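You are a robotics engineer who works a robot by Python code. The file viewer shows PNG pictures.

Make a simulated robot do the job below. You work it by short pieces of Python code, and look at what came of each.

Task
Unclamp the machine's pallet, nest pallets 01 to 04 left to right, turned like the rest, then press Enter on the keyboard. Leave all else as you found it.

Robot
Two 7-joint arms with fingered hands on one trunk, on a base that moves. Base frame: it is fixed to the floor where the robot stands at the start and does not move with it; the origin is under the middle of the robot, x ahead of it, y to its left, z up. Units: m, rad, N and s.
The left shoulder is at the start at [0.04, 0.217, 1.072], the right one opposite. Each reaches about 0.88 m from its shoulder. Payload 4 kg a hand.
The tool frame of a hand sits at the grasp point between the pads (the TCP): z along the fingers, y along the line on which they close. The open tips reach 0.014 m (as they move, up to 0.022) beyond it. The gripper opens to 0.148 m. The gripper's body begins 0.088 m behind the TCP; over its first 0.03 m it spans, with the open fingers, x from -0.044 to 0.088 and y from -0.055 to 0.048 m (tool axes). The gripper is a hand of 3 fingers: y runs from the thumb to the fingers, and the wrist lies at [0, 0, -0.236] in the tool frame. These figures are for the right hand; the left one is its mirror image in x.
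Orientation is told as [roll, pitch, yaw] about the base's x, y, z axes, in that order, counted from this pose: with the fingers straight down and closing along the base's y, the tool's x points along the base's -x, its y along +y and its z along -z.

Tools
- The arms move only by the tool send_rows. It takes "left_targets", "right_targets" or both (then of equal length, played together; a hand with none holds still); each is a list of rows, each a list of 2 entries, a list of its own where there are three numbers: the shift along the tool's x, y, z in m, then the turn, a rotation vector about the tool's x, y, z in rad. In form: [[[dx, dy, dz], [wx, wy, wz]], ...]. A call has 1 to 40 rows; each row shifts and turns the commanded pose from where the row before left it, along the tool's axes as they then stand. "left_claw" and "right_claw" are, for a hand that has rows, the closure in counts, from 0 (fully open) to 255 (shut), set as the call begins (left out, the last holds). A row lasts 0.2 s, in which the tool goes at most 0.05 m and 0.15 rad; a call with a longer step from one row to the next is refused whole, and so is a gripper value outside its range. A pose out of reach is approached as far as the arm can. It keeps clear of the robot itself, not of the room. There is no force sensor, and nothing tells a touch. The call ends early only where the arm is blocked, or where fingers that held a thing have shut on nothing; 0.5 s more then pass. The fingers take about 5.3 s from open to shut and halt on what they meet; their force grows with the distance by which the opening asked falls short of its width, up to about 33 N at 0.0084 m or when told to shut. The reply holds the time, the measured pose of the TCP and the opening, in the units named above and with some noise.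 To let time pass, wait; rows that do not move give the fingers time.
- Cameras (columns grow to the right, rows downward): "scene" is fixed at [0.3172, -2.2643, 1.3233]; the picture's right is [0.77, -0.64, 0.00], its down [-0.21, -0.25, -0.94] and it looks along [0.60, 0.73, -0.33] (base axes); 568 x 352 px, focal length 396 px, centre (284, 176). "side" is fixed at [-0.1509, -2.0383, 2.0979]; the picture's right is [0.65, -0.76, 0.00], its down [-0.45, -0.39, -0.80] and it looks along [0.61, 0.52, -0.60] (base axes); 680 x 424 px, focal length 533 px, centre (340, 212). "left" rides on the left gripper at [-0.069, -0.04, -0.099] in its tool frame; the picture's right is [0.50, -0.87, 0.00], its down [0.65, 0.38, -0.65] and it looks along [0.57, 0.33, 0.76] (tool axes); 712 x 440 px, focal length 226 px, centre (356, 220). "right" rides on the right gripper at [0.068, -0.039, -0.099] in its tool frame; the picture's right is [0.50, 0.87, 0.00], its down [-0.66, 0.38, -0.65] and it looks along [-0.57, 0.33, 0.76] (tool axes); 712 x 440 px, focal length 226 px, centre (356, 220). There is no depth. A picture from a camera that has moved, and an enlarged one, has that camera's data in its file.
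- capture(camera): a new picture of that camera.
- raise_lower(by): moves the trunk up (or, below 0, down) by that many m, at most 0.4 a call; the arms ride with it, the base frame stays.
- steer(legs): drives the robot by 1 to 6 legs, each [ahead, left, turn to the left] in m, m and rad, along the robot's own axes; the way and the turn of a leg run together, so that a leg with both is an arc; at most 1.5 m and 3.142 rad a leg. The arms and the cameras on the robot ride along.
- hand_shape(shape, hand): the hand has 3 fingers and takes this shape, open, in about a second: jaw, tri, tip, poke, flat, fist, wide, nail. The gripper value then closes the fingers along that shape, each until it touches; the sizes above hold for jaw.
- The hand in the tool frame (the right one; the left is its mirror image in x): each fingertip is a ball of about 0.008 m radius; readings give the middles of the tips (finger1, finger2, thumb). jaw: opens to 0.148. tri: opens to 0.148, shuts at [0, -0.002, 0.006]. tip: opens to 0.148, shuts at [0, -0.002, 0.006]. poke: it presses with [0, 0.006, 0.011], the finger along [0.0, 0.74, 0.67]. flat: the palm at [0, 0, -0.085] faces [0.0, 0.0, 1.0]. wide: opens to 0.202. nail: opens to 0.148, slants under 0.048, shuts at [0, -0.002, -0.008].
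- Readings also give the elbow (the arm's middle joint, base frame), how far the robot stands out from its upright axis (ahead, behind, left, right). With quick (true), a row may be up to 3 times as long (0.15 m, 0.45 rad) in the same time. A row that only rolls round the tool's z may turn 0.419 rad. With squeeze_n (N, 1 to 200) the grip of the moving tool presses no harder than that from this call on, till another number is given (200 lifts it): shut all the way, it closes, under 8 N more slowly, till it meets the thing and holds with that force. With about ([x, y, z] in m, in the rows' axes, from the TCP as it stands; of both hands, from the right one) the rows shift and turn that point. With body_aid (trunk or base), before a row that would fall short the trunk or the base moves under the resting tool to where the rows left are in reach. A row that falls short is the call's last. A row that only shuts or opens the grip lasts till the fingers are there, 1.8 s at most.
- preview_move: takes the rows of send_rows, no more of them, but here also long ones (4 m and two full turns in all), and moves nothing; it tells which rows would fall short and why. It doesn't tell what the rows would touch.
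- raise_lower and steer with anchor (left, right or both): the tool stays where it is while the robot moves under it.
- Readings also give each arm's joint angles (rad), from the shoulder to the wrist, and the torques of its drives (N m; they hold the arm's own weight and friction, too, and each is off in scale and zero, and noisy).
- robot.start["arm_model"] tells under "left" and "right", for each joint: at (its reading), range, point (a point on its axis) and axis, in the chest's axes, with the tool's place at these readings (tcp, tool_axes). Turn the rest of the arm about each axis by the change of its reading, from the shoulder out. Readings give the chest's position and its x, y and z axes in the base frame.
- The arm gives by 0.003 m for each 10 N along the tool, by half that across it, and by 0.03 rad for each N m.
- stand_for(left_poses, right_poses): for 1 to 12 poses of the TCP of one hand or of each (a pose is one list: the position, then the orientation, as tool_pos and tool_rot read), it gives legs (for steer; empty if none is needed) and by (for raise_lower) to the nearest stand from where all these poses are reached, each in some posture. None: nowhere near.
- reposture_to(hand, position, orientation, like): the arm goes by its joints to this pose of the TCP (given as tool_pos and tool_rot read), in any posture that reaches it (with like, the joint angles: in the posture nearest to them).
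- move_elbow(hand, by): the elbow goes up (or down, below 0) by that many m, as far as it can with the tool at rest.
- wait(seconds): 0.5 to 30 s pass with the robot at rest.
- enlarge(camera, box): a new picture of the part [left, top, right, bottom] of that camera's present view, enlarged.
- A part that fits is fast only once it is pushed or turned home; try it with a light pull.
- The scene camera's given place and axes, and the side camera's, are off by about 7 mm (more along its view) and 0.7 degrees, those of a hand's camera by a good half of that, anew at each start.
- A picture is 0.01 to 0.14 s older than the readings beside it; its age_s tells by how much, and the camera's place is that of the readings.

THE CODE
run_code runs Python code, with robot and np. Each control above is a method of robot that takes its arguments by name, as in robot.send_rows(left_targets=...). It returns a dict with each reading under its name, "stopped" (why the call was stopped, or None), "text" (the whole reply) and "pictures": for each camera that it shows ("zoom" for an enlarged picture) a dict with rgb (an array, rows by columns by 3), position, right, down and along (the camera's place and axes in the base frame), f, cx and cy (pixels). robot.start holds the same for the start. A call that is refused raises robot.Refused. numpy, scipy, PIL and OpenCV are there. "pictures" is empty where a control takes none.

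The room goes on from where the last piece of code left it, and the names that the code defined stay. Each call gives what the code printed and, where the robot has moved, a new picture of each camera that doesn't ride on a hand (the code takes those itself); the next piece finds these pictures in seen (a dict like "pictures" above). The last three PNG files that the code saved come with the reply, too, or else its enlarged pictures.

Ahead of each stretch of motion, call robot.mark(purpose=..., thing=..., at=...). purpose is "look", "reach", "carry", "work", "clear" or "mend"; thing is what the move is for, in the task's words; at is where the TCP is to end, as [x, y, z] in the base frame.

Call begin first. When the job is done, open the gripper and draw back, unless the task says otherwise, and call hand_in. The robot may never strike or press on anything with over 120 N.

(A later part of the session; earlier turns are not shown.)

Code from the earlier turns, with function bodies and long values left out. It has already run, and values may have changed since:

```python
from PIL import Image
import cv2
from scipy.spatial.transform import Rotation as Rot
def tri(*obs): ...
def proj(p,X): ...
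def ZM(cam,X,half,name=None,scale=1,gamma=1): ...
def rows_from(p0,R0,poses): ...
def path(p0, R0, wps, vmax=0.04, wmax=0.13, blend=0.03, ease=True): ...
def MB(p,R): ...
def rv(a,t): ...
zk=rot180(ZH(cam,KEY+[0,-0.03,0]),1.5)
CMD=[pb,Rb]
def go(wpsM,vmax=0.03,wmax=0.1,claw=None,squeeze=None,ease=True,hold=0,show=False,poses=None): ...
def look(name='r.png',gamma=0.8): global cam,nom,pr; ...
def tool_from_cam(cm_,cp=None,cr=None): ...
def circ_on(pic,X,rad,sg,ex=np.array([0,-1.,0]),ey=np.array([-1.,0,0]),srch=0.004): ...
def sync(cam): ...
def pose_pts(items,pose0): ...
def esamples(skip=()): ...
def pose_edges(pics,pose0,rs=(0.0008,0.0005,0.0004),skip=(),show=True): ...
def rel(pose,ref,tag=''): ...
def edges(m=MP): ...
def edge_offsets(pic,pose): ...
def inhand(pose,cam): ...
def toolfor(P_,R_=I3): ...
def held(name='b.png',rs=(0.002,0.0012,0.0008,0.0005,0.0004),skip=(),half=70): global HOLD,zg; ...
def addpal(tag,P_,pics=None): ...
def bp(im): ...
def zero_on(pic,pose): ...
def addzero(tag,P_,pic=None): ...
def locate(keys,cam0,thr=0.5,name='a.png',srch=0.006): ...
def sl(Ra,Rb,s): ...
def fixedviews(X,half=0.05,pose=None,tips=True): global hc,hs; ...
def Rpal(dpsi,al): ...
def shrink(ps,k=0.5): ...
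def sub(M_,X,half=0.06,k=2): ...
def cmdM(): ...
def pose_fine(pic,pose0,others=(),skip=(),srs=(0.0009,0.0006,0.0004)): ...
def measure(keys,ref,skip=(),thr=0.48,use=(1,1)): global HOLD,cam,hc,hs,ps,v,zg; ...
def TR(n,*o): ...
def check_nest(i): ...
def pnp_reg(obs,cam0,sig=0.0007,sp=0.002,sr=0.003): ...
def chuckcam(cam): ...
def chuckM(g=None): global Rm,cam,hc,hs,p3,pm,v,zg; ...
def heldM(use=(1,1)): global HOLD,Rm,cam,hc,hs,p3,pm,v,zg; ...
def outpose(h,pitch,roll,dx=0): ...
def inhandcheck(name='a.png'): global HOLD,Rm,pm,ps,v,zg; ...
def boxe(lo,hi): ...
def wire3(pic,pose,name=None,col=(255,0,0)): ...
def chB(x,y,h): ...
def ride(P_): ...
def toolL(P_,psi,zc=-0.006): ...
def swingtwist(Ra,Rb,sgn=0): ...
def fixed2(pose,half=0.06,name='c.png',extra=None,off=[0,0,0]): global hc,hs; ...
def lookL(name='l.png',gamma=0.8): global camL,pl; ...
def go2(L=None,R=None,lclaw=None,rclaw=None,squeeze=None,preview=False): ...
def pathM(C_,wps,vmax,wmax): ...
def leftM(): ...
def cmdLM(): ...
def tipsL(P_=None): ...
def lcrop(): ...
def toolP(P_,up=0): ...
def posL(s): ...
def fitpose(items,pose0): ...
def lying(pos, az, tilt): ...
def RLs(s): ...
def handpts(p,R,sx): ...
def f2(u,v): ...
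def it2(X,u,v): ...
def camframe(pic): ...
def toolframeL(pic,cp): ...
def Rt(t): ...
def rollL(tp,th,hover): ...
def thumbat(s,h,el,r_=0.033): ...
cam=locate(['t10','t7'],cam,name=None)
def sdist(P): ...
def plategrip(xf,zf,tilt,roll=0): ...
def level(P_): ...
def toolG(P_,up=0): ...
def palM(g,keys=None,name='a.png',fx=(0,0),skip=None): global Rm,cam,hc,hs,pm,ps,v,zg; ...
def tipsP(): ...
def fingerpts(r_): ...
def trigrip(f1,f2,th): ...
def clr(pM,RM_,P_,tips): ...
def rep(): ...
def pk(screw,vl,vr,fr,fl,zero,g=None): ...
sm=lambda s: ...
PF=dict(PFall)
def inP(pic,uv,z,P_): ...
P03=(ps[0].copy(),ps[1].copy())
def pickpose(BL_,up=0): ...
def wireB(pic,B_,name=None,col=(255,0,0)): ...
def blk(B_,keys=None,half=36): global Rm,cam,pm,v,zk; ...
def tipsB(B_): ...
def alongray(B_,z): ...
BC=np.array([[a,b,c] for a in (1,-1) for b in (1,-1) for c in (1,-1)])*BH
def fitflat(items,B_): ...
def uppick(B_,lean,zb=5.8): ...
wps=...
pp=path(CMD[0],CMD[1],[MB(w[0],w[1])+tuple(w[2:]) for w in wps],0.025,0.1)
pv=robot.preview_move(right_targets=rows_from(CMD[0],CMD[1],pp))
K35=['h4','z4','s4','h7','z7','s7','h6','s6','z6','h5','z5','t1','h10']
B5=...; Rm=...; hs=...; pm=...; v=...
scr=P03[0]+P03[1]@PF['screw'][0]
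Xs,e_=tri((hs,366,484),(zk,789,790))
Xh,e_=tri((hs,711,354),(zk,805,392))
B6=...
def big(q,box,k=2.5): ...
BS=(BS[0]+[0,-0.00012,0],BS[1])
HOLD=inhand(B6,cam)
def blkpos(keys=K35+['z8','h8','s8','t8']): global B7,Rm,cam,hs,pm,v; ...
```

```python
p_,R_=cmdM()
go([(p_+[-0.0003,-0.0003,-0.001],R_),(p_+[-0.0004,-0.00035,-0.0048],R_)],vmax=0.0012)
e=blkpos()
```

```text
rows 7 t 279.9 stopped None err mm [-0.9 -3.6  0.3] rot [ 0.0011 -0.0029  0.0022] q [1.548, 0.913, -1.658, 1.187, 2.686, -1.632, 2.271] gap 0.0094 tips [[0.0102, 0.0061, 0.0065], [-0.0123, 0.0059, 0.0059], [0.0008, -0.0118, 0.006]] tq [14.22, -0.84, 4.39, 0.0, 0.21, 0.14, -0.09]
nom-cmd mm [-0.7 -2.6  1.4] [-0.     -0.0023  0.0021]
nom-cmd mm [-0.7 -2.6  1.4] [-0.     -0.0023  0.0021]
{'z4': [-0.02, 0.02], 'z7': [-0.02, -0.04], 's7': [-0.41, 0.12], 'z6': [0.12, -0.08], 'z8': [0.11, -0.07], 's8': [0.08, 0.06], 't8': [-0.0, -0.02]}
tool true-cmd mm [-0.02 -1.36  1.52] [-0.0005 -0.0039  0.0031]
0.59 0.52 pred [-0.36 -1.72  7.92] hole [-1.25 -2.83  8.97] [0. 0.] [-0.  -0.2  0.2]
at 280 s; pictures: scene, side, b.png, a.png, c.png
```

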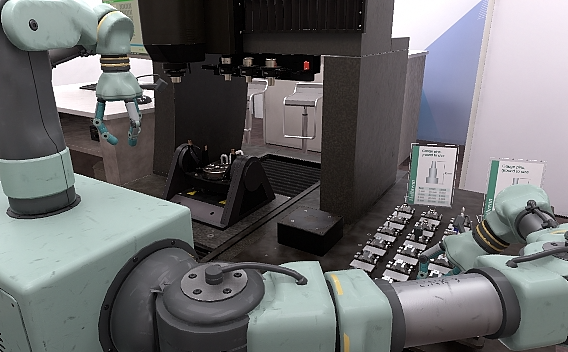

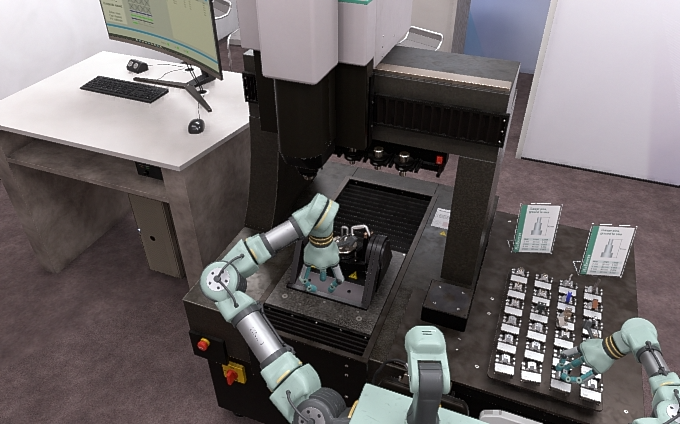

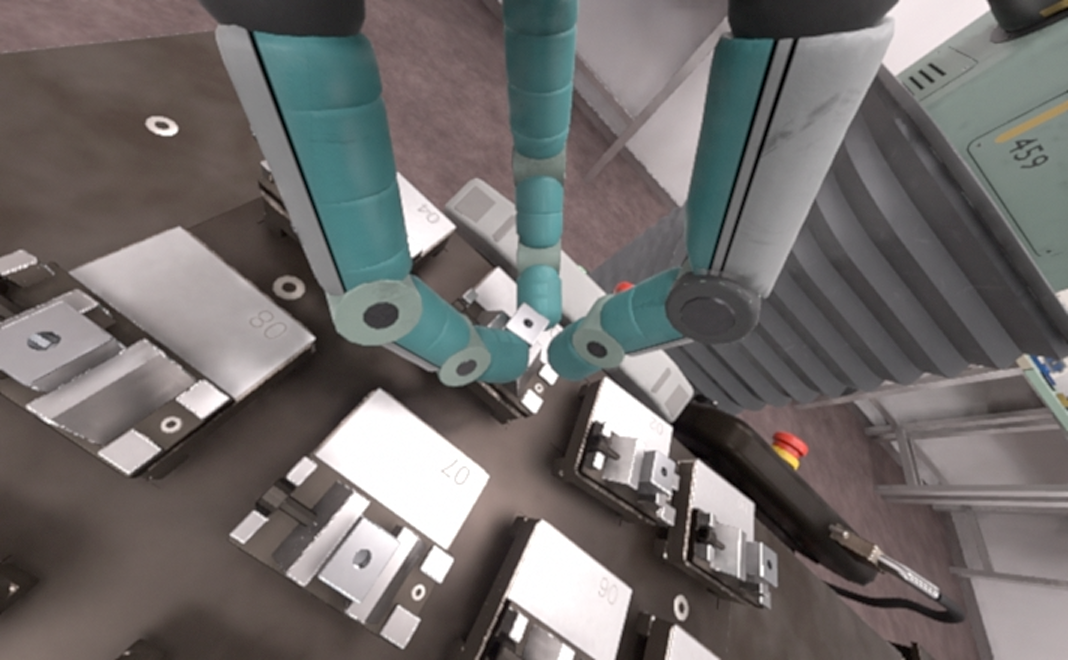

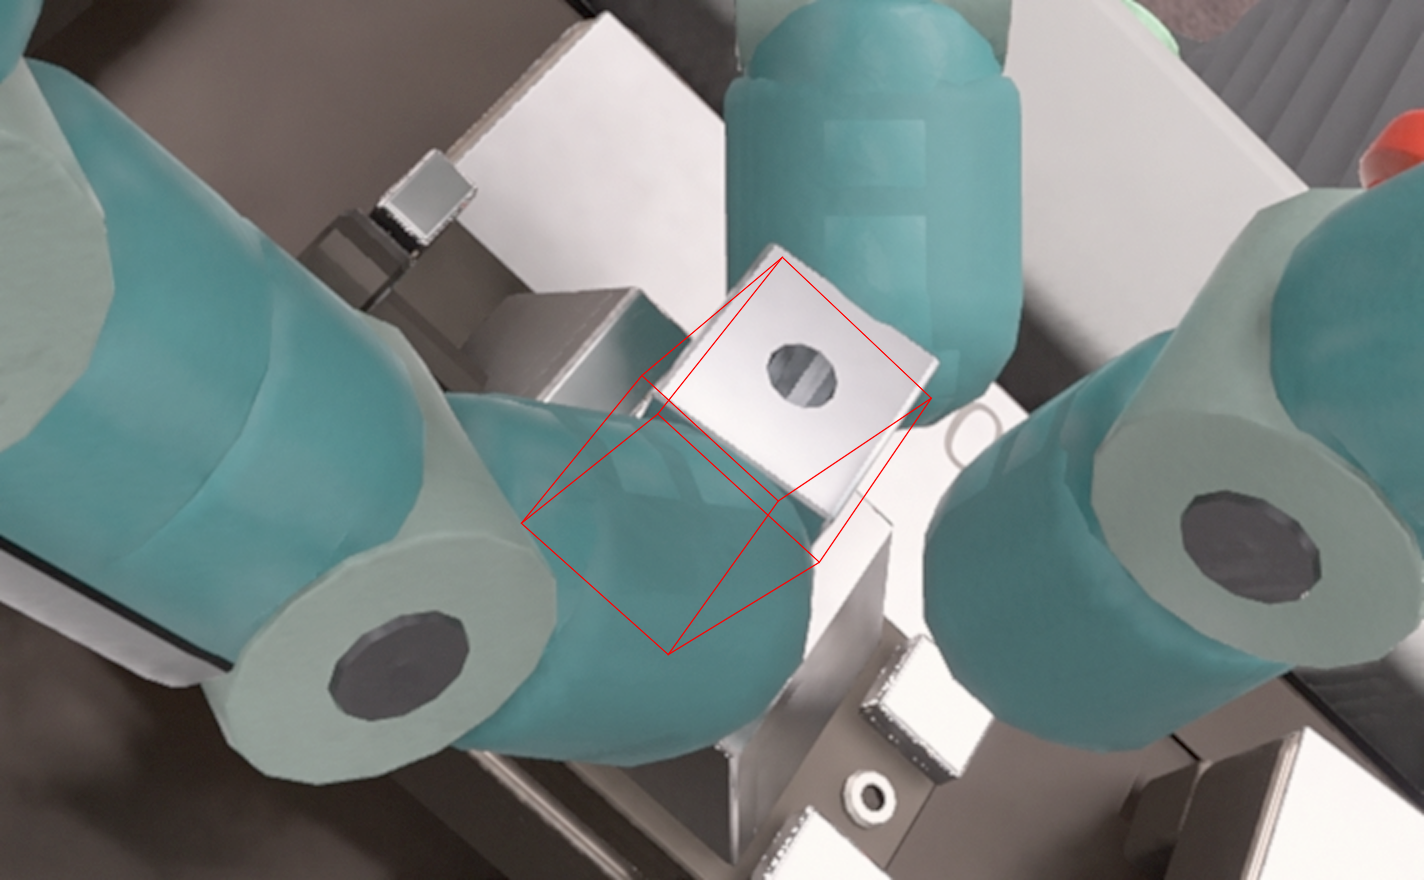

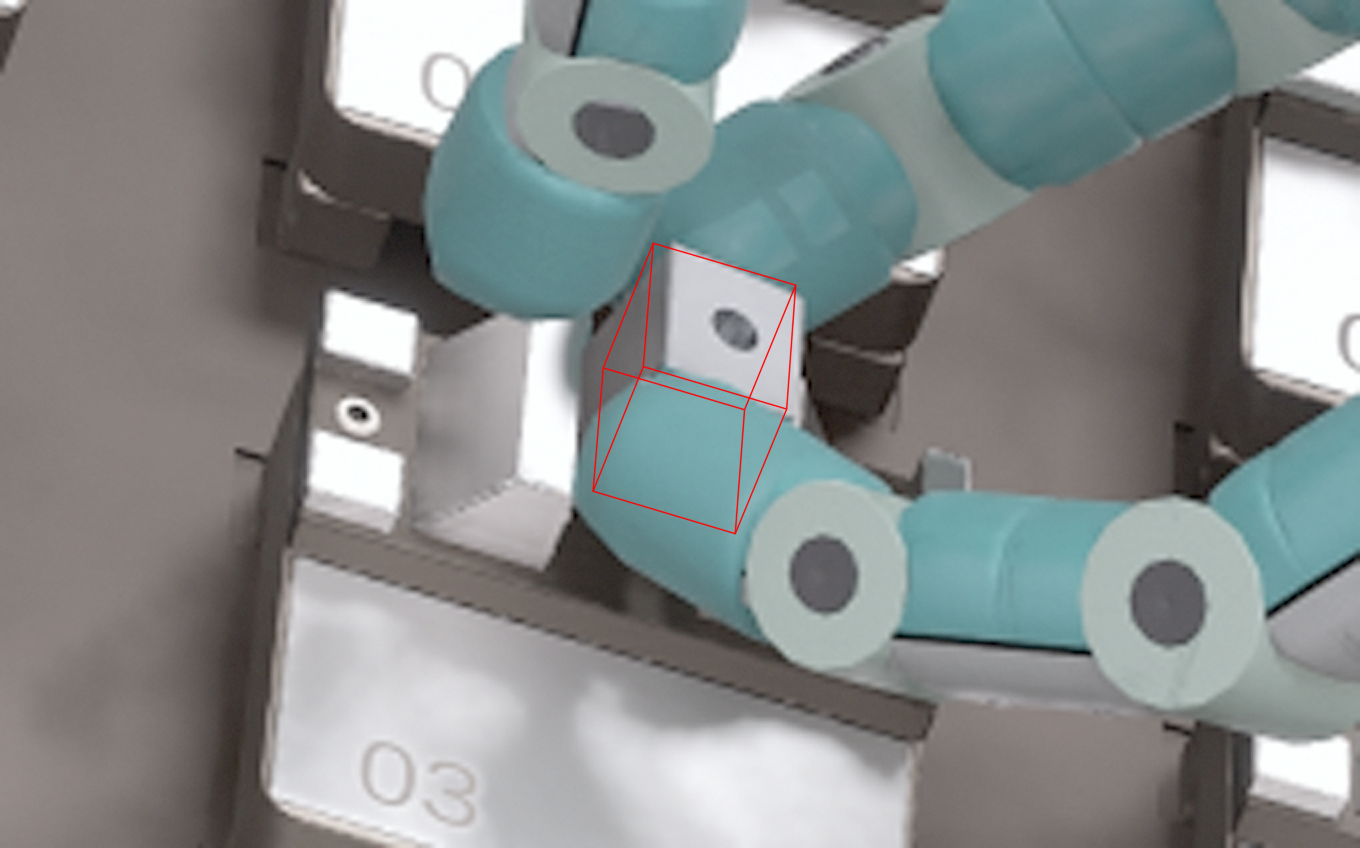

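```python
B8=fitpose([(zk,(-7,-6,9),(774,241)),(zk,(7,-6,9),(648,391)),(zk,(7,6,9),(830,522)),(zk,(-7,6,9),(941,360)),(zk,(0,0,9),(802,375)),(hs,(0,0,9),(736,328)),(hs,(0,0,9),(736,328)),(hs,(7,6,9),(671,239)),(hs,(-7,-6,9),(801,420)),(hs,(7,6,-9),(587,349)),(hs,(-7,6,9),(665,369))],B7)
print((B8[0]-BS[0])*1000,np.degrees(Rot.from_matrix(B8[1]).as_rotvec()),tipsB(B8))
def botc(B_): print('bottom corners rel. slot floor',(((B_[0]+BC[1::2]@B_[1].T)-BS[0])@BS[1]*1000+[0,0,9]).round(2).tolist())
botc(B8)
Xs,e_=tri((hs,356,415),(zk,869,799));print('screw',(Xs-scr)*1000)
print('left jaw top front inner',(tri((hs,575,495),(zk,856,492))[0]-BS[0])*1000+[0,0,9],'outer',(tri((hs,517,478),(zk,893,524))[0]-BS[0])*1000+[0,0,9],'back outer',(tri((hs,527,303),(zk,730,757))[0]-BS[0])*1000+[0,0,9])
Image.fromarray(np.hstack([big(hs,[490,220,840,580],2),big(wireB(hs,B8),[490,220,840,580],2)])).save('a.png')
Image.fromarray(np.hstack([big(zk,[580,220,960,600],2),big(wireB(zk,B8),[580,220,960,600],2)])).save('b.png')
```

```text
res [-1. -4.  3.  0.  1.  1. -0.  0. -1.  0.  1.  1.  1.  1.  3.  0. -1.  0. -0. -0. -0. -5.]
[-1.0205 -1.3138  9.1398] [10.2474 -0.9662  0.1266] [[10.6, 1.8, 3.1], [-11.8, 2.4, 5.2], [2.2, 18.2, 11.4]]
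bottom corners rel. slot floor [[6.05, 6.25, 10.47], [6.2, -5.56, 8.34], [-7.95, 6.12, 10.23], [-7.8, -5.69, 8.1]]
screw [ 0.3014 -0.0395 -0.1201]
left jaw top front inner [-10.2938   6.9332  10.4852] outer [-10.3793  11.0307  10.2861] back outer [10.1077 10.9658  9.3932]
at 280 s; pictures: a.png, b.png
```

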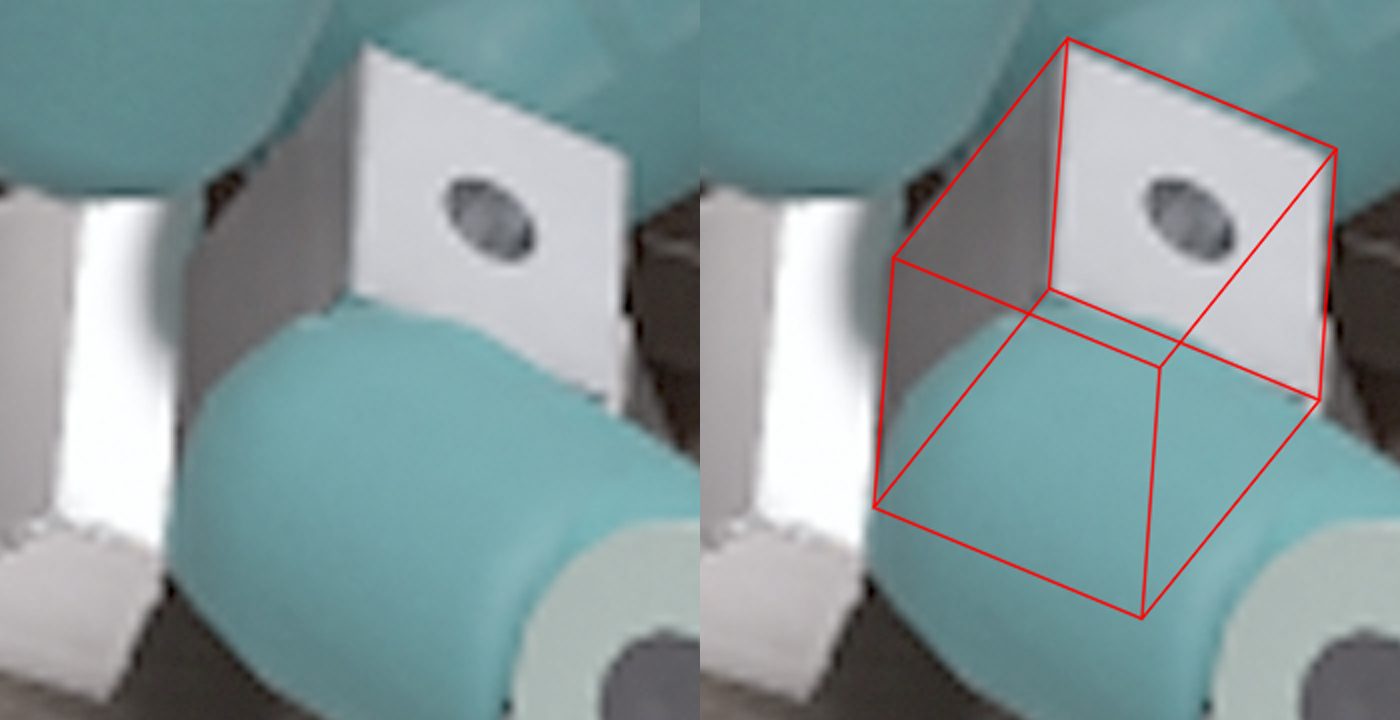

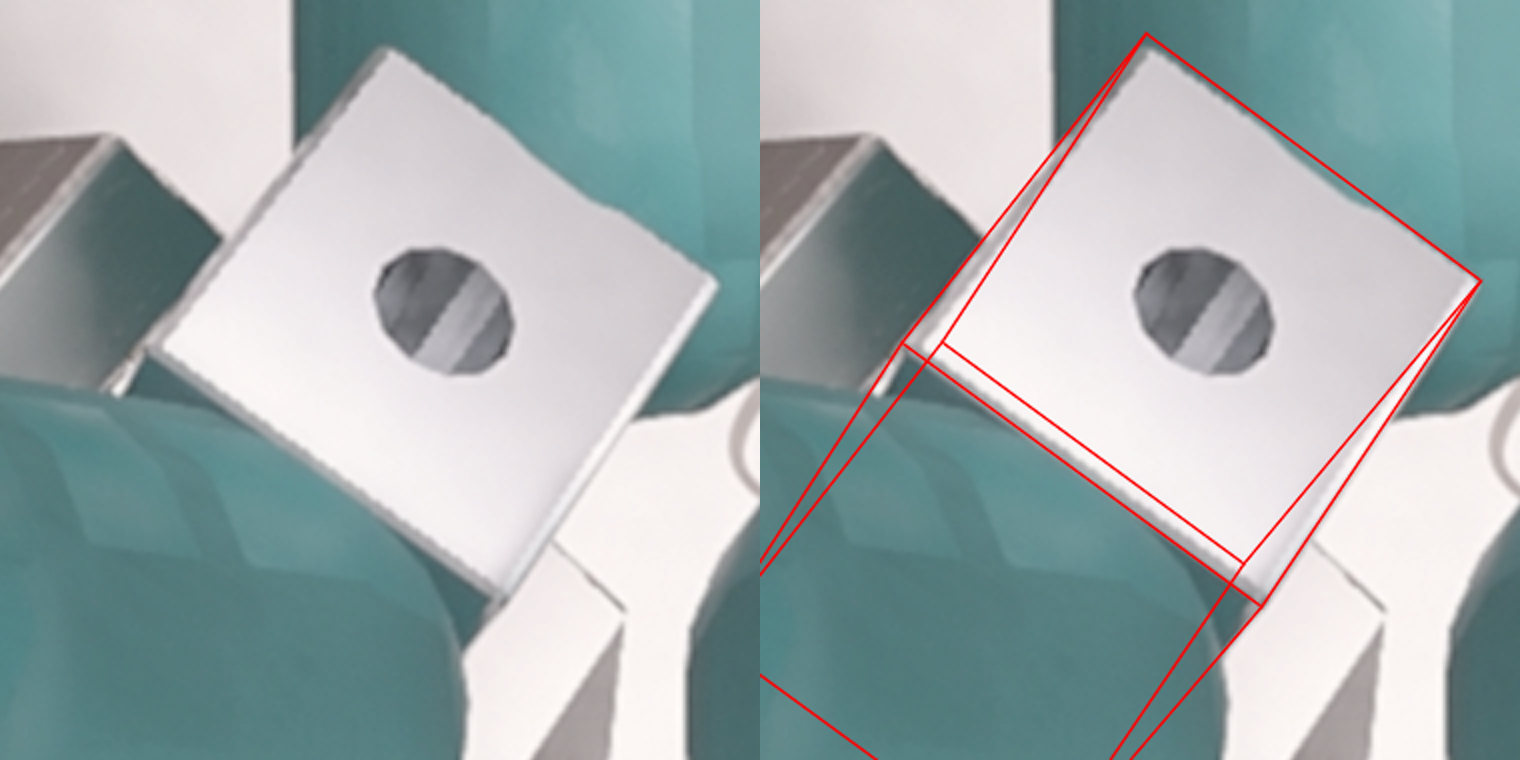

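```python
HOLD=inhand(B8,cam);sync(cam)
piv=BS[0]+[0,-0.006,0.0013];Rr=rv([1,0,0],np.radians(-3))
go([toolfor(piv+Rr@(B8[0]-piv)+[0.0003,-0.0006,0.0005],Rr@B8[1])],vmax=0.001,wmax=0.02)
e=blkpos()
def show2(B_):
    u=proj(hs,B_[0])[0].astype(int);b_=[u[0]-190,u[1]-180,u[0]+160,u[1]+180];Image.fromarray(np.hstack([big(hs,b_,2),big(wireB(hs,B_),b_,2)])).save('c.png');print('side box',b_)
    u=proj(zk,B_[0])[0].astype(int);b_=[u[0]-140,u[1]-220,u[0]+240,u[1]+160];Image.fromarray(np.hstack([big(zk,b_,2),big(wireB(zk,B_),b_,2)])).save('a.png');print('hand box',b_)
show2(B7);botc(B7)
```

```text
rows 5 t 281.5 stopped None err mm [-1.2 -0.5  0.1] rot [ 0.0061  0.0057 -0.0024] q [1.573, 0.906, -1.676, 1.216, 2.642, -1.625, 2.314] gap 0.0094 tips [[0.0102, 0.0061, 0.0065], [-0.0119, 0.0066, 0.006], [0.0008, -0.0118, 0.006]] tq [14.38, -0.66, 4.69, -0.12, 0.23, 0.22, 0.07]
nom-cmd mm [-1.2  1.4 -0.2] [ 0.0051  0.0019 -0.0029]
nom-cmd mm [-1.2  1.4 -0.2] [ 0.0051  0.0019 -0.0029]
{'z4': [-0.02, 0.04], 'z7': [-0.01, -0.06], 's7': [-0.45, 0.17], 'z6': [0.11, -0.09], 'z8': [0.14, -0.09], 's8': [0.08, 0.06], 't8': [-0.02, -0.02]}
tool true-cmd mm [-0.26  1.31  0.51] [ 0.0044  0.0013 -0.0025]
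0.63 0.59 pred [-1.   -0.14  9.88] hole [-1.19 -1.06  9.72] [0.02 0.02] [ 7.5 -0.9  0.5]
side box [np.int64(503), np.int64(209), np.int64(853), np.int64(569)]
hand box [np.int64(568), np.int64(224), np.int64(948), np.int64(604)]
bottom corners rel. slot floor [[6.07, 7.03, 10.85], [6.19, -4.87, 9.28], [-7.93, 6.92, 10.63], [-7.81, -4.97, 9.06]]
at 281 s; pictures: scene, side, b.png, c.png, a.png
```

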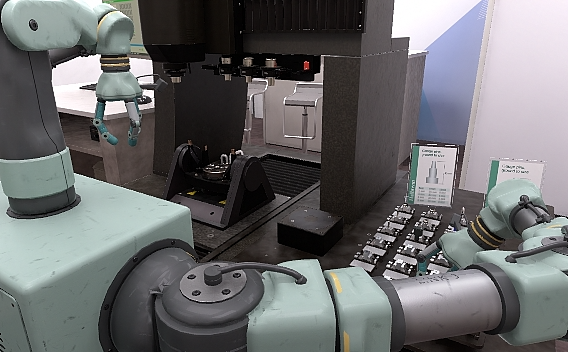

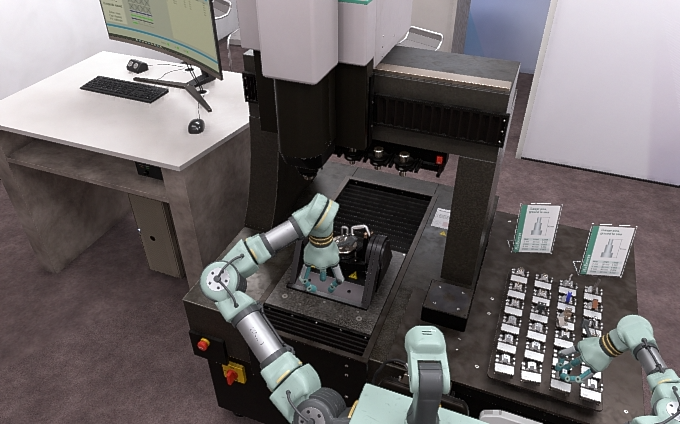

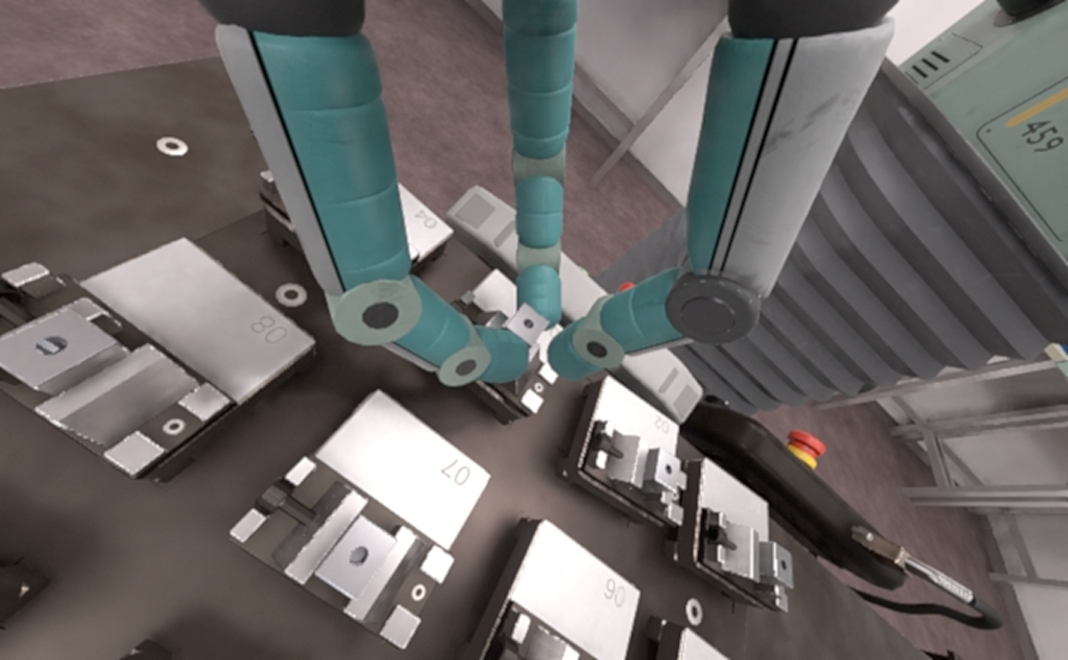

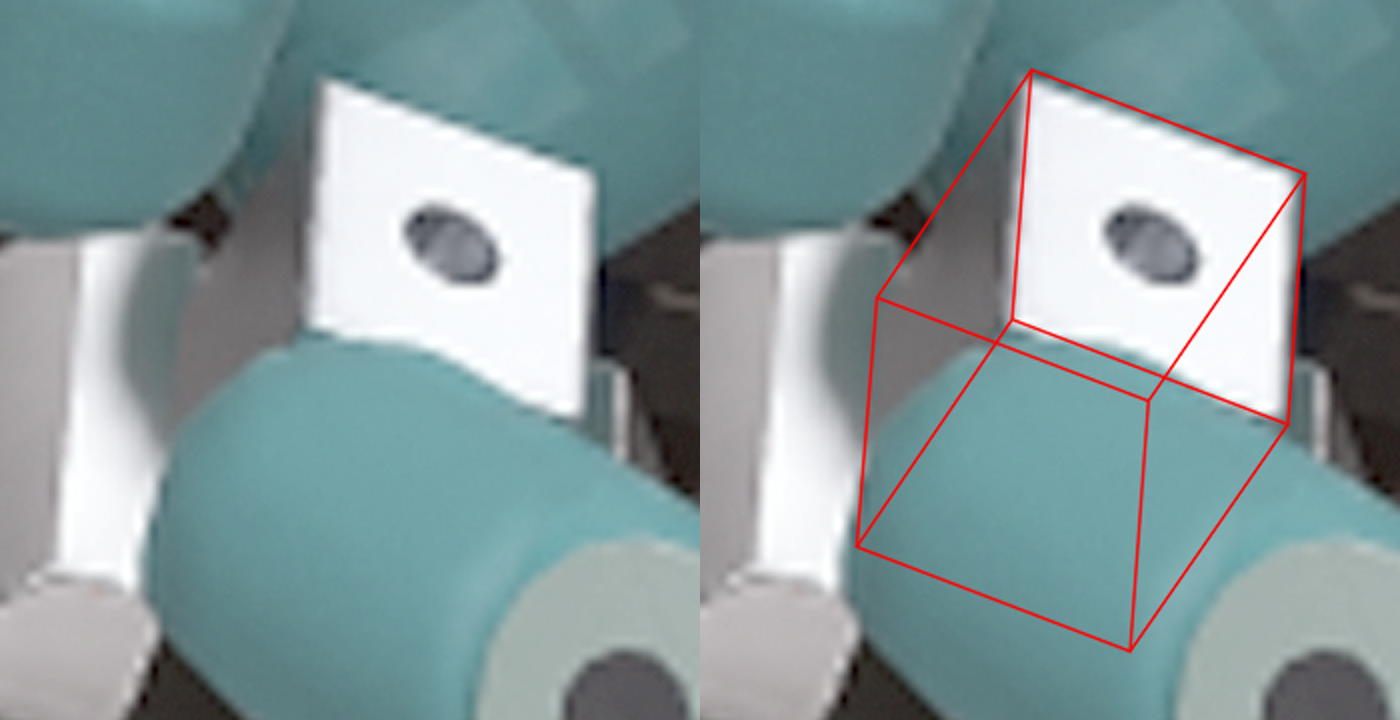

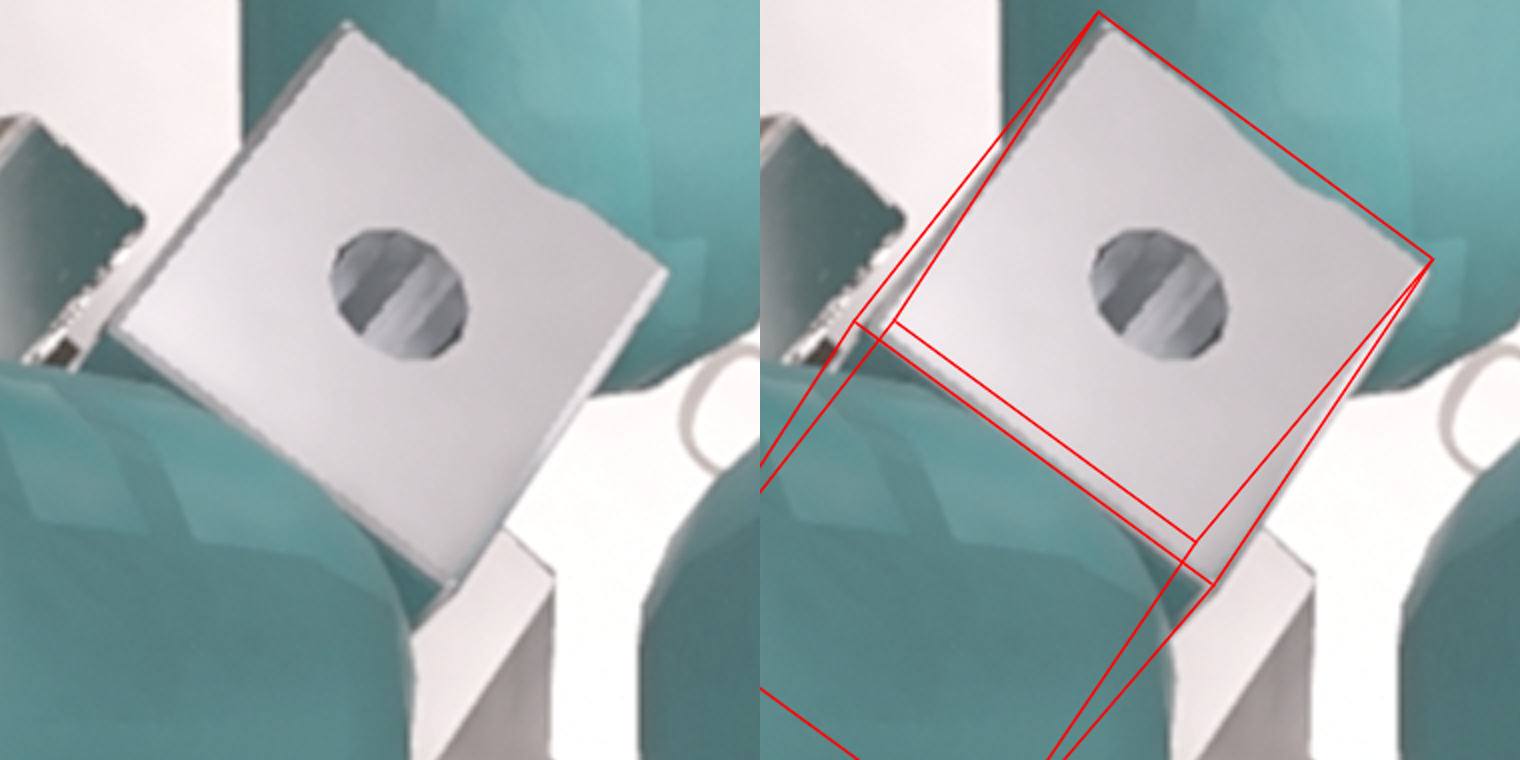

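```python
p_,R_=cmdM()
go([(p_+[0.0005,-0.0015,-0.0001],R_)],vmax=0.001)
e=blkpos();show2(B7);botc(B7)
```

```text
rows 4 t 282.7 stopped None err mm [-1.7 -1.1 -0.8] rot [ 0.008   0.0037 -0.0025] q [1.571, 0.906, -1.676, 1.208, 2.646, -1.632, 2.311] gap 0.0088 tips [[0.0117, 0.0062, 0.0069], [-0.0119, 0.0066, 0.006], [0.0008, -0.0118, 0.006]] tq [14.63, -0.47, 4.56, 0.19, 0.16, 0.24, -0.01]
nom-cmd mm [-1.3  0.8  0.2] [ 0.0054  0.0039 -0.0017]
nom-cmd mm [-1.3  0.8  0.2] [ 0.0054  0.0039 -0.0017]
{'z4': [0.0, 0.03], 'z7': [-0.02, -0.07], 's7': [-0.43, 0.14], 'z6': [0.11, -0.09], 'z8': [0.1, -0.05], 's8': [0.09, 0.06], 't8': [-0.02, -0.02]}
tool true-cmd mm [-0.21  0.96  0.25] [ 0.0051  0.0026 -0.0021]
0.51 0.48 pred [-0.47 -1.98  9.52] hole [-0.27 -3.56  8.82] [0.01 0.01] [ 7.5 -0.9  0.5]
side box [np.int64(503), np.int64(208), np.int64(853), np.int64(568)]
hand box [np.int64(565), np.int64(234), np.int64(945), np.int64(614)]
bottom corners rel. slot floor [[6.61, 5.2, 10.48], [6.73, -6.7, 8.91], [-7.39, 5.09, 10.28], [-7.27, -6.81, 8.71]]
at 283 s; pictures: scene, side, b.png, c.png, a.png
```

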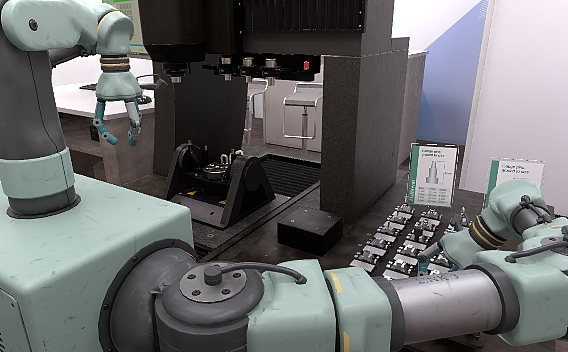

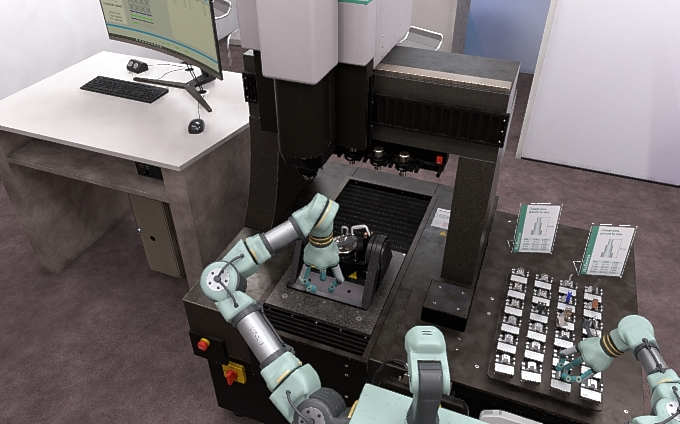

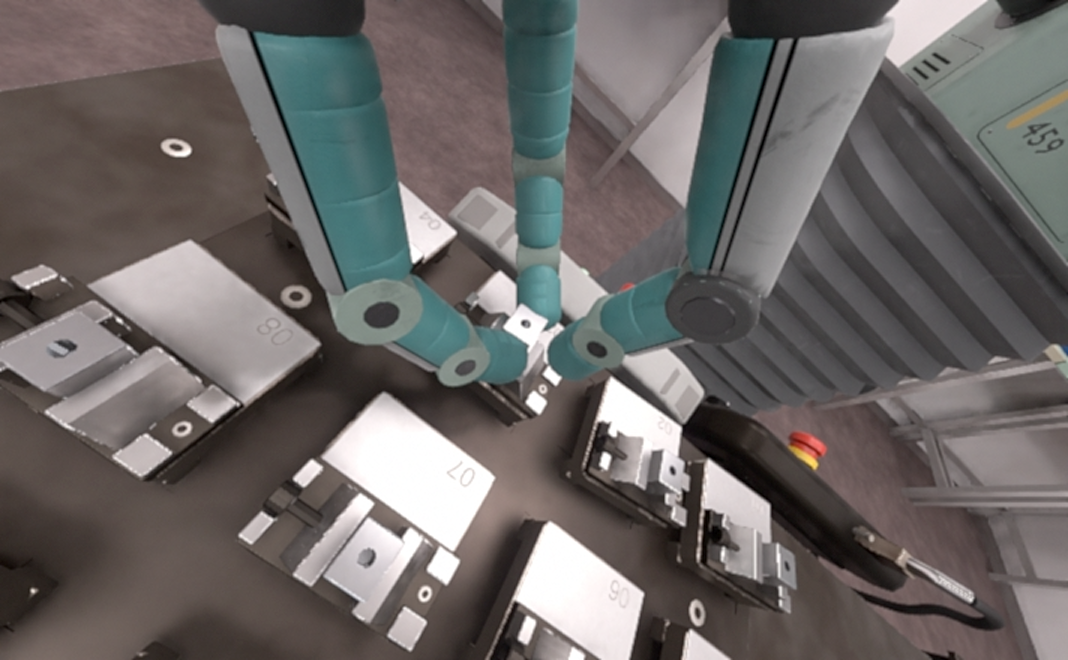

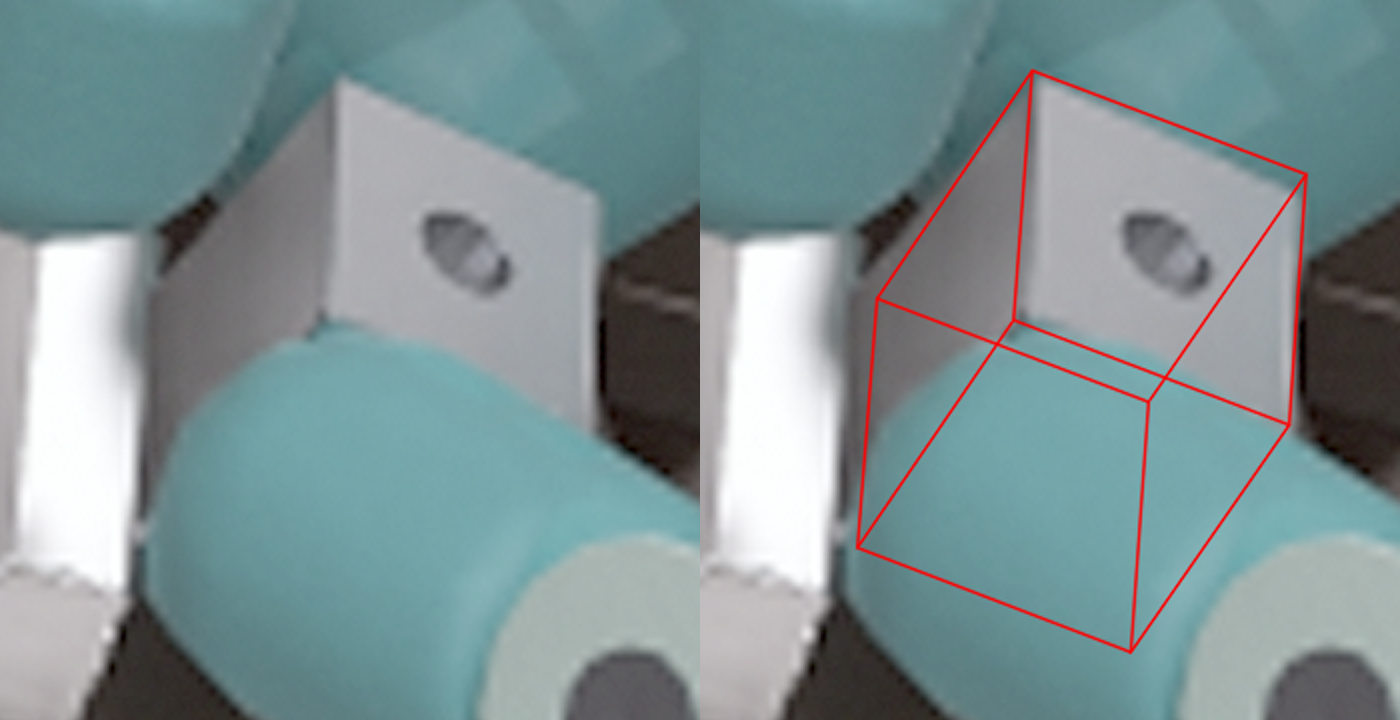

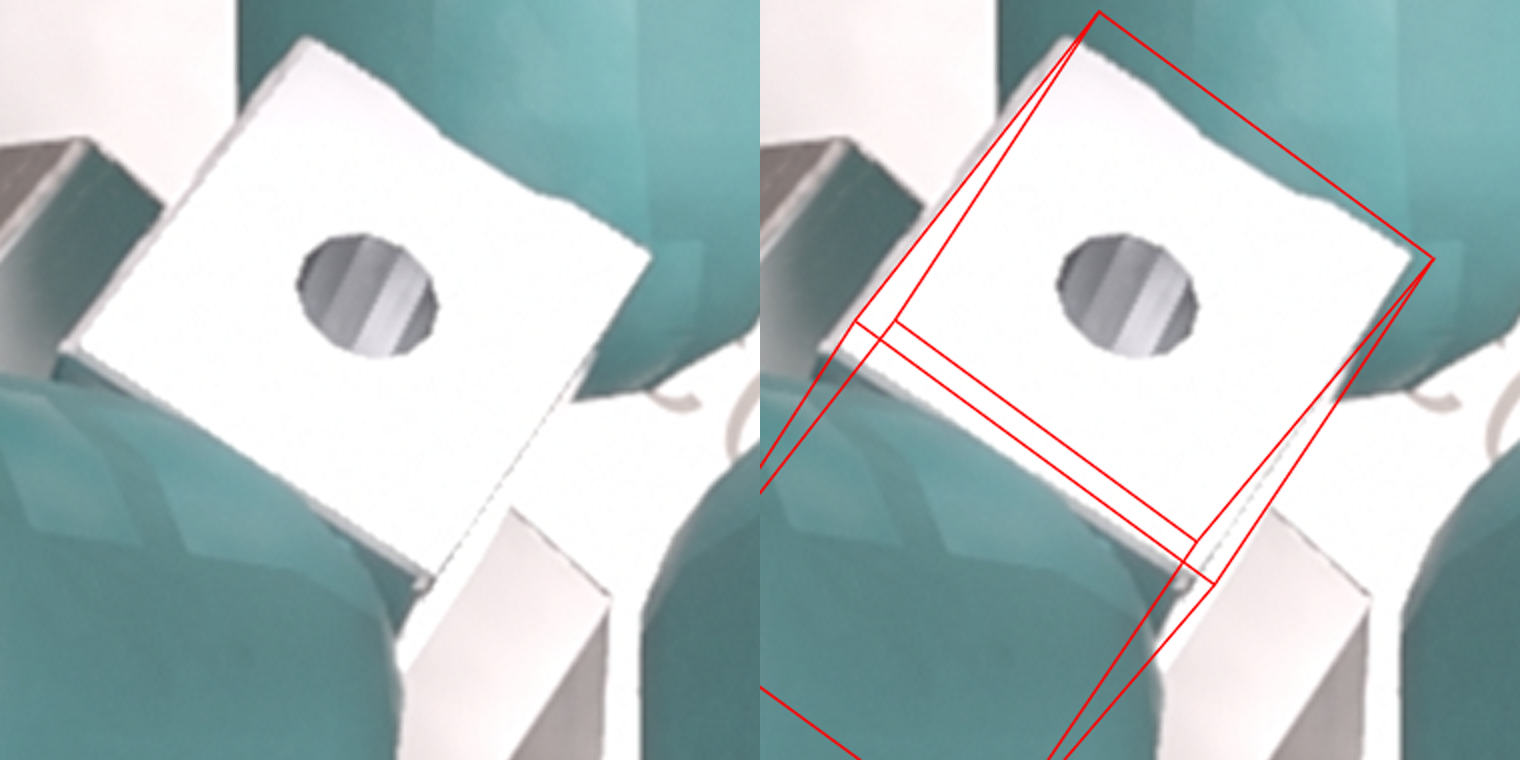

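```python
def fit2(sb,sp,hb,hp,g):
    it=[(hs,X,(sb[0]+u/2,sb[1]+w/2)) for X,(u,w) in sp]+[(zk,X,(hb[0]+u/2,hb[1]+w/2)) for X,(u,w) in hp]
    it+=[i for i in it if i[1]==(0,0,9)]
    B_=fitpose(it,g);print((B_[0]-BS[0])*1000,np.degrees(Rot.from_matrix(B_[1]@BS[1].T).as_rotvec()),tipsB(B_));botc(B_);return B_
B8=fit2((503,208),[((7,6,9),(338,72)),((7,-6,9),(603,196)),((-7,6,9),(324,319)),((0,0,9),(467,254)),((7,6,-9),(150,288))],(565,234),[((-7,-6,9),(305,31)),((7,-6,9),(57,347)),((7,6,9),(426,595)),((-7,6,9),(657,254)),((0,0,9),(367,296))],B7)
show2(B8)
print('pinch',((pm+Rm@[0,0.0064,0.0062])-BS[0])*1000+[0,0,9])
```

```text
res [ 2.  0.  1. -2.  1. -1. -1.  0. -1.  2.  1. -0.  0. -1.  1. -4. -1.  1. -1.  1. -1.  0. -1.  1.]
[-0.334  -1.5022  8.9075] [13.1844  0.52    0.5167] [[11.8, 1.8, 3.4], [-11.7, 1.9, 5.0], [1.7, 18.9, 10.3]]
bottom corners rel. slot floor [[6.52, 6.46, 10.44], [6.62, -5.22, 7.71], [-7.47, 6.32, 10.58], [-7.38, -5.37, 7.85]]
side box [np.int64(496), np.int64(210), np.int64(846), np.int64(570)]
hand box [np.int64(565), np.int64(245), np.int64(945), np.int64(625)]
pinch [-0.1343 -0.8196 22.6338]
at 283 s; pictures: c.png, a.png
```

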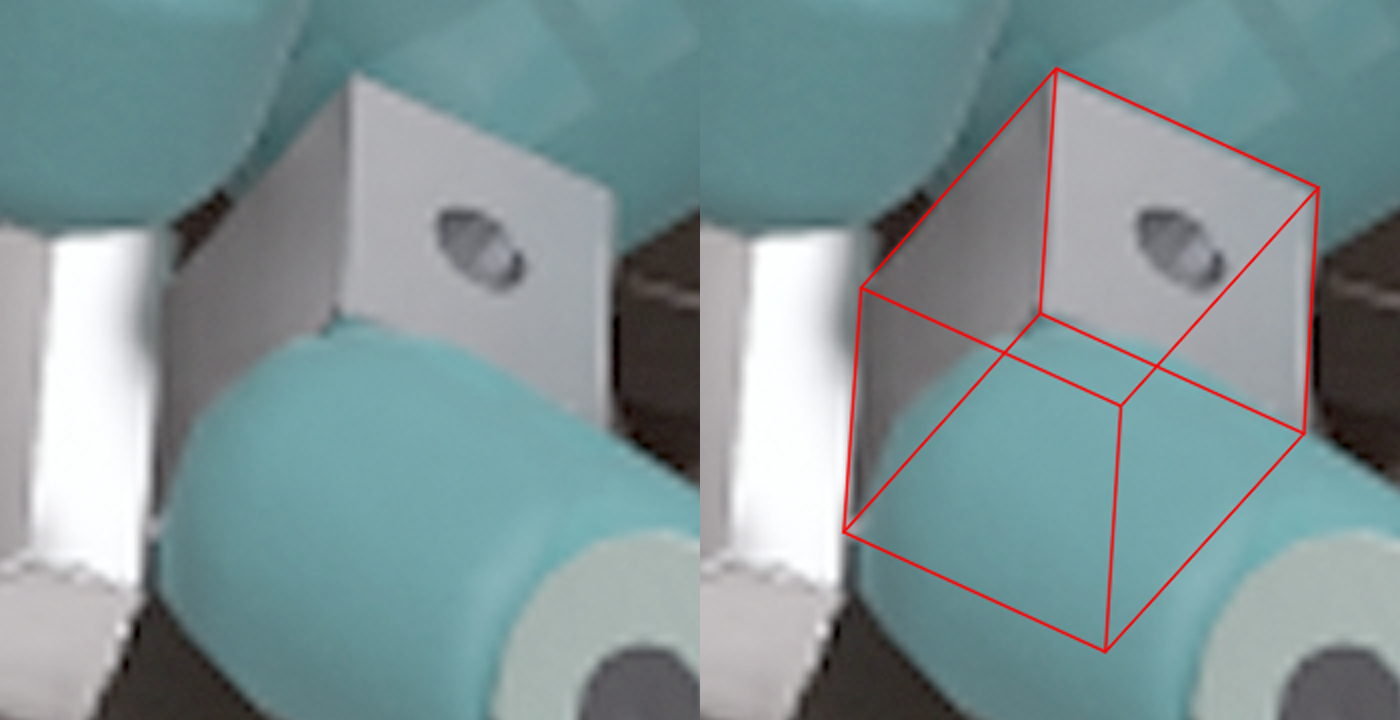

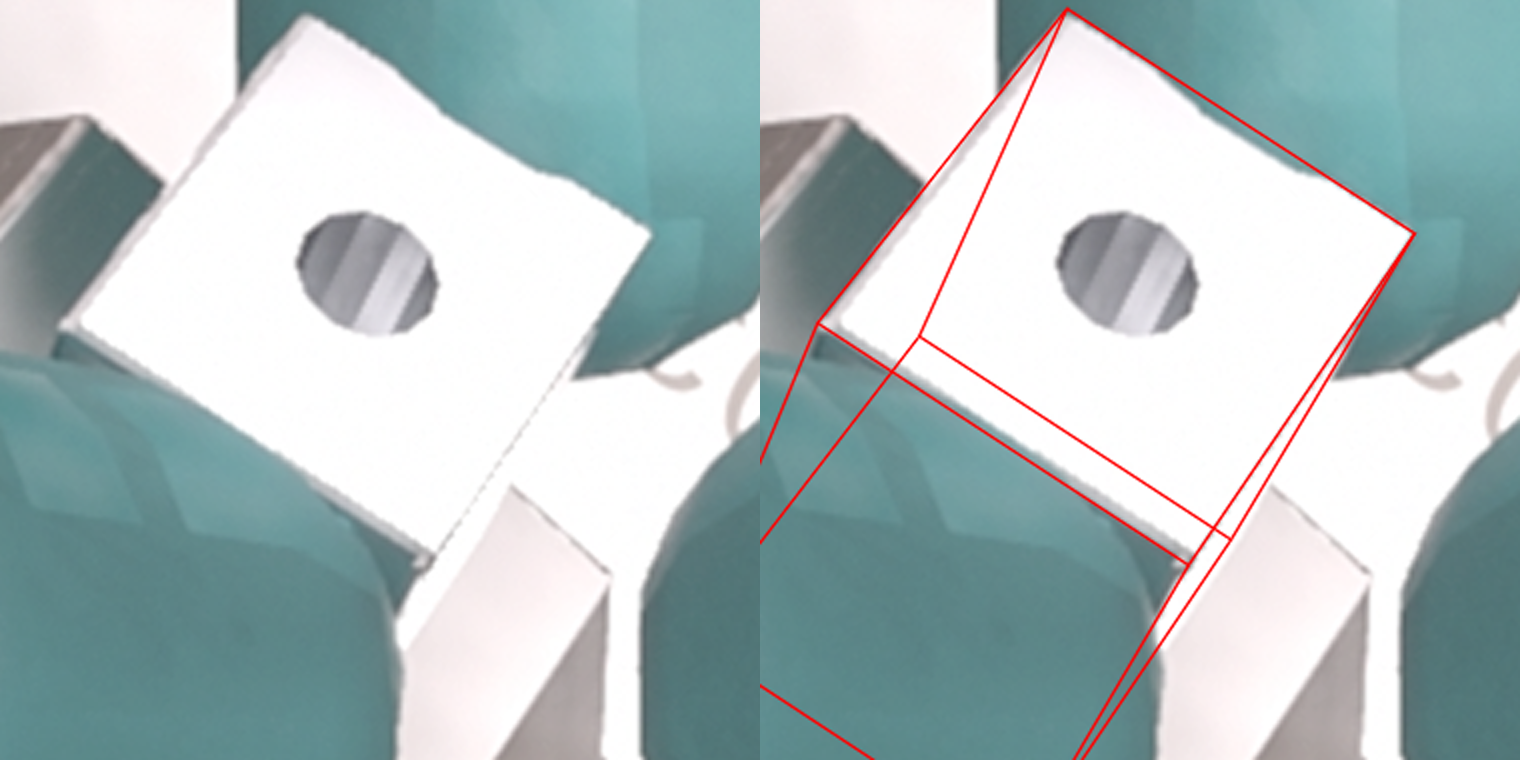

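```python
PIN=np.array([0,0.0064,0.0062]);O3=BS[0]-[0,0,0.009]
def pinpose(xyz,R_): return O3+np.array(xyz)/1000-R_@PIN,R_
def pinnow(): return ((pm+Rm@PIN)-O3)*1000
HOLD=inhand(B8,cam);sync(cam)
go([pinpose([0,0.55,23.3],rv([1,0,0],np.radians(-11))@Rm)],vmax=0.001,wmax=0.03)
e=blkpos();show2(B7);botc(B7);print(pinnow())
```

```text
rows 9 t 285.0 stopped None err mm [ 0.2 -1.4 -1.4] rot [ 0.0001 -0.0002 -0.004 ] q [1.653, 0.871, -1.749, 1.309, 2.485, -1.625, 2.477] gap 0.0095 tips [[0.0118, 0.007, 0.0054], [-0.0106, 0.007, 0.0062], [0.0008, -0.0118, 0.006]] tq [14.73, -1.43, 4.44, 0.26, 0.14, 0.02, 0.04]
nom-cmd mm [-0.6 -1.1  0.2] [ 0.0017 -0.0021 -0.0031]
nom-cmd mm [-0.6 -1.1  0.2] [ 0.0017 -0.0021 -0.0031]
{'z4': [0.0, 0.06], 'z7': [0.02, -0.05], 's7': [-0.36, 0.19], 'z6': [0.11, -0.18], 'z8': [0.16, -0.02], 's8': [-0.04, 0.0], 't8': [-0.0, 0.0]}
tool true-cmd mm [ 0.25  0.62 -0.17] [-0.0013 -0.0017 -0.004 ]
0.63 0.64 pred [ 0.05 -0.41  9.63] hole [ 0.67 -1.53  9.85] [0.02 0.02] [2.1 0.5 0.2]
side box [np.int64(503), np.int64(209), np.int64(853), np.int64(569)]
hand box [np.int64(586), np.int64(248), np.int64(966), np.int64(628)]
bottom corners rel. slot floor [[6.95, 5.94, 9.8], [7.0, -6.05, 9.36], [-7.05, 5.88, 9.91], [-7.0, -6.11, 9.47]]
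[ 0.2447  1.1633 23.136 ]
at 285 s; pictures: scene, side, b.png, c.png, a.png
```

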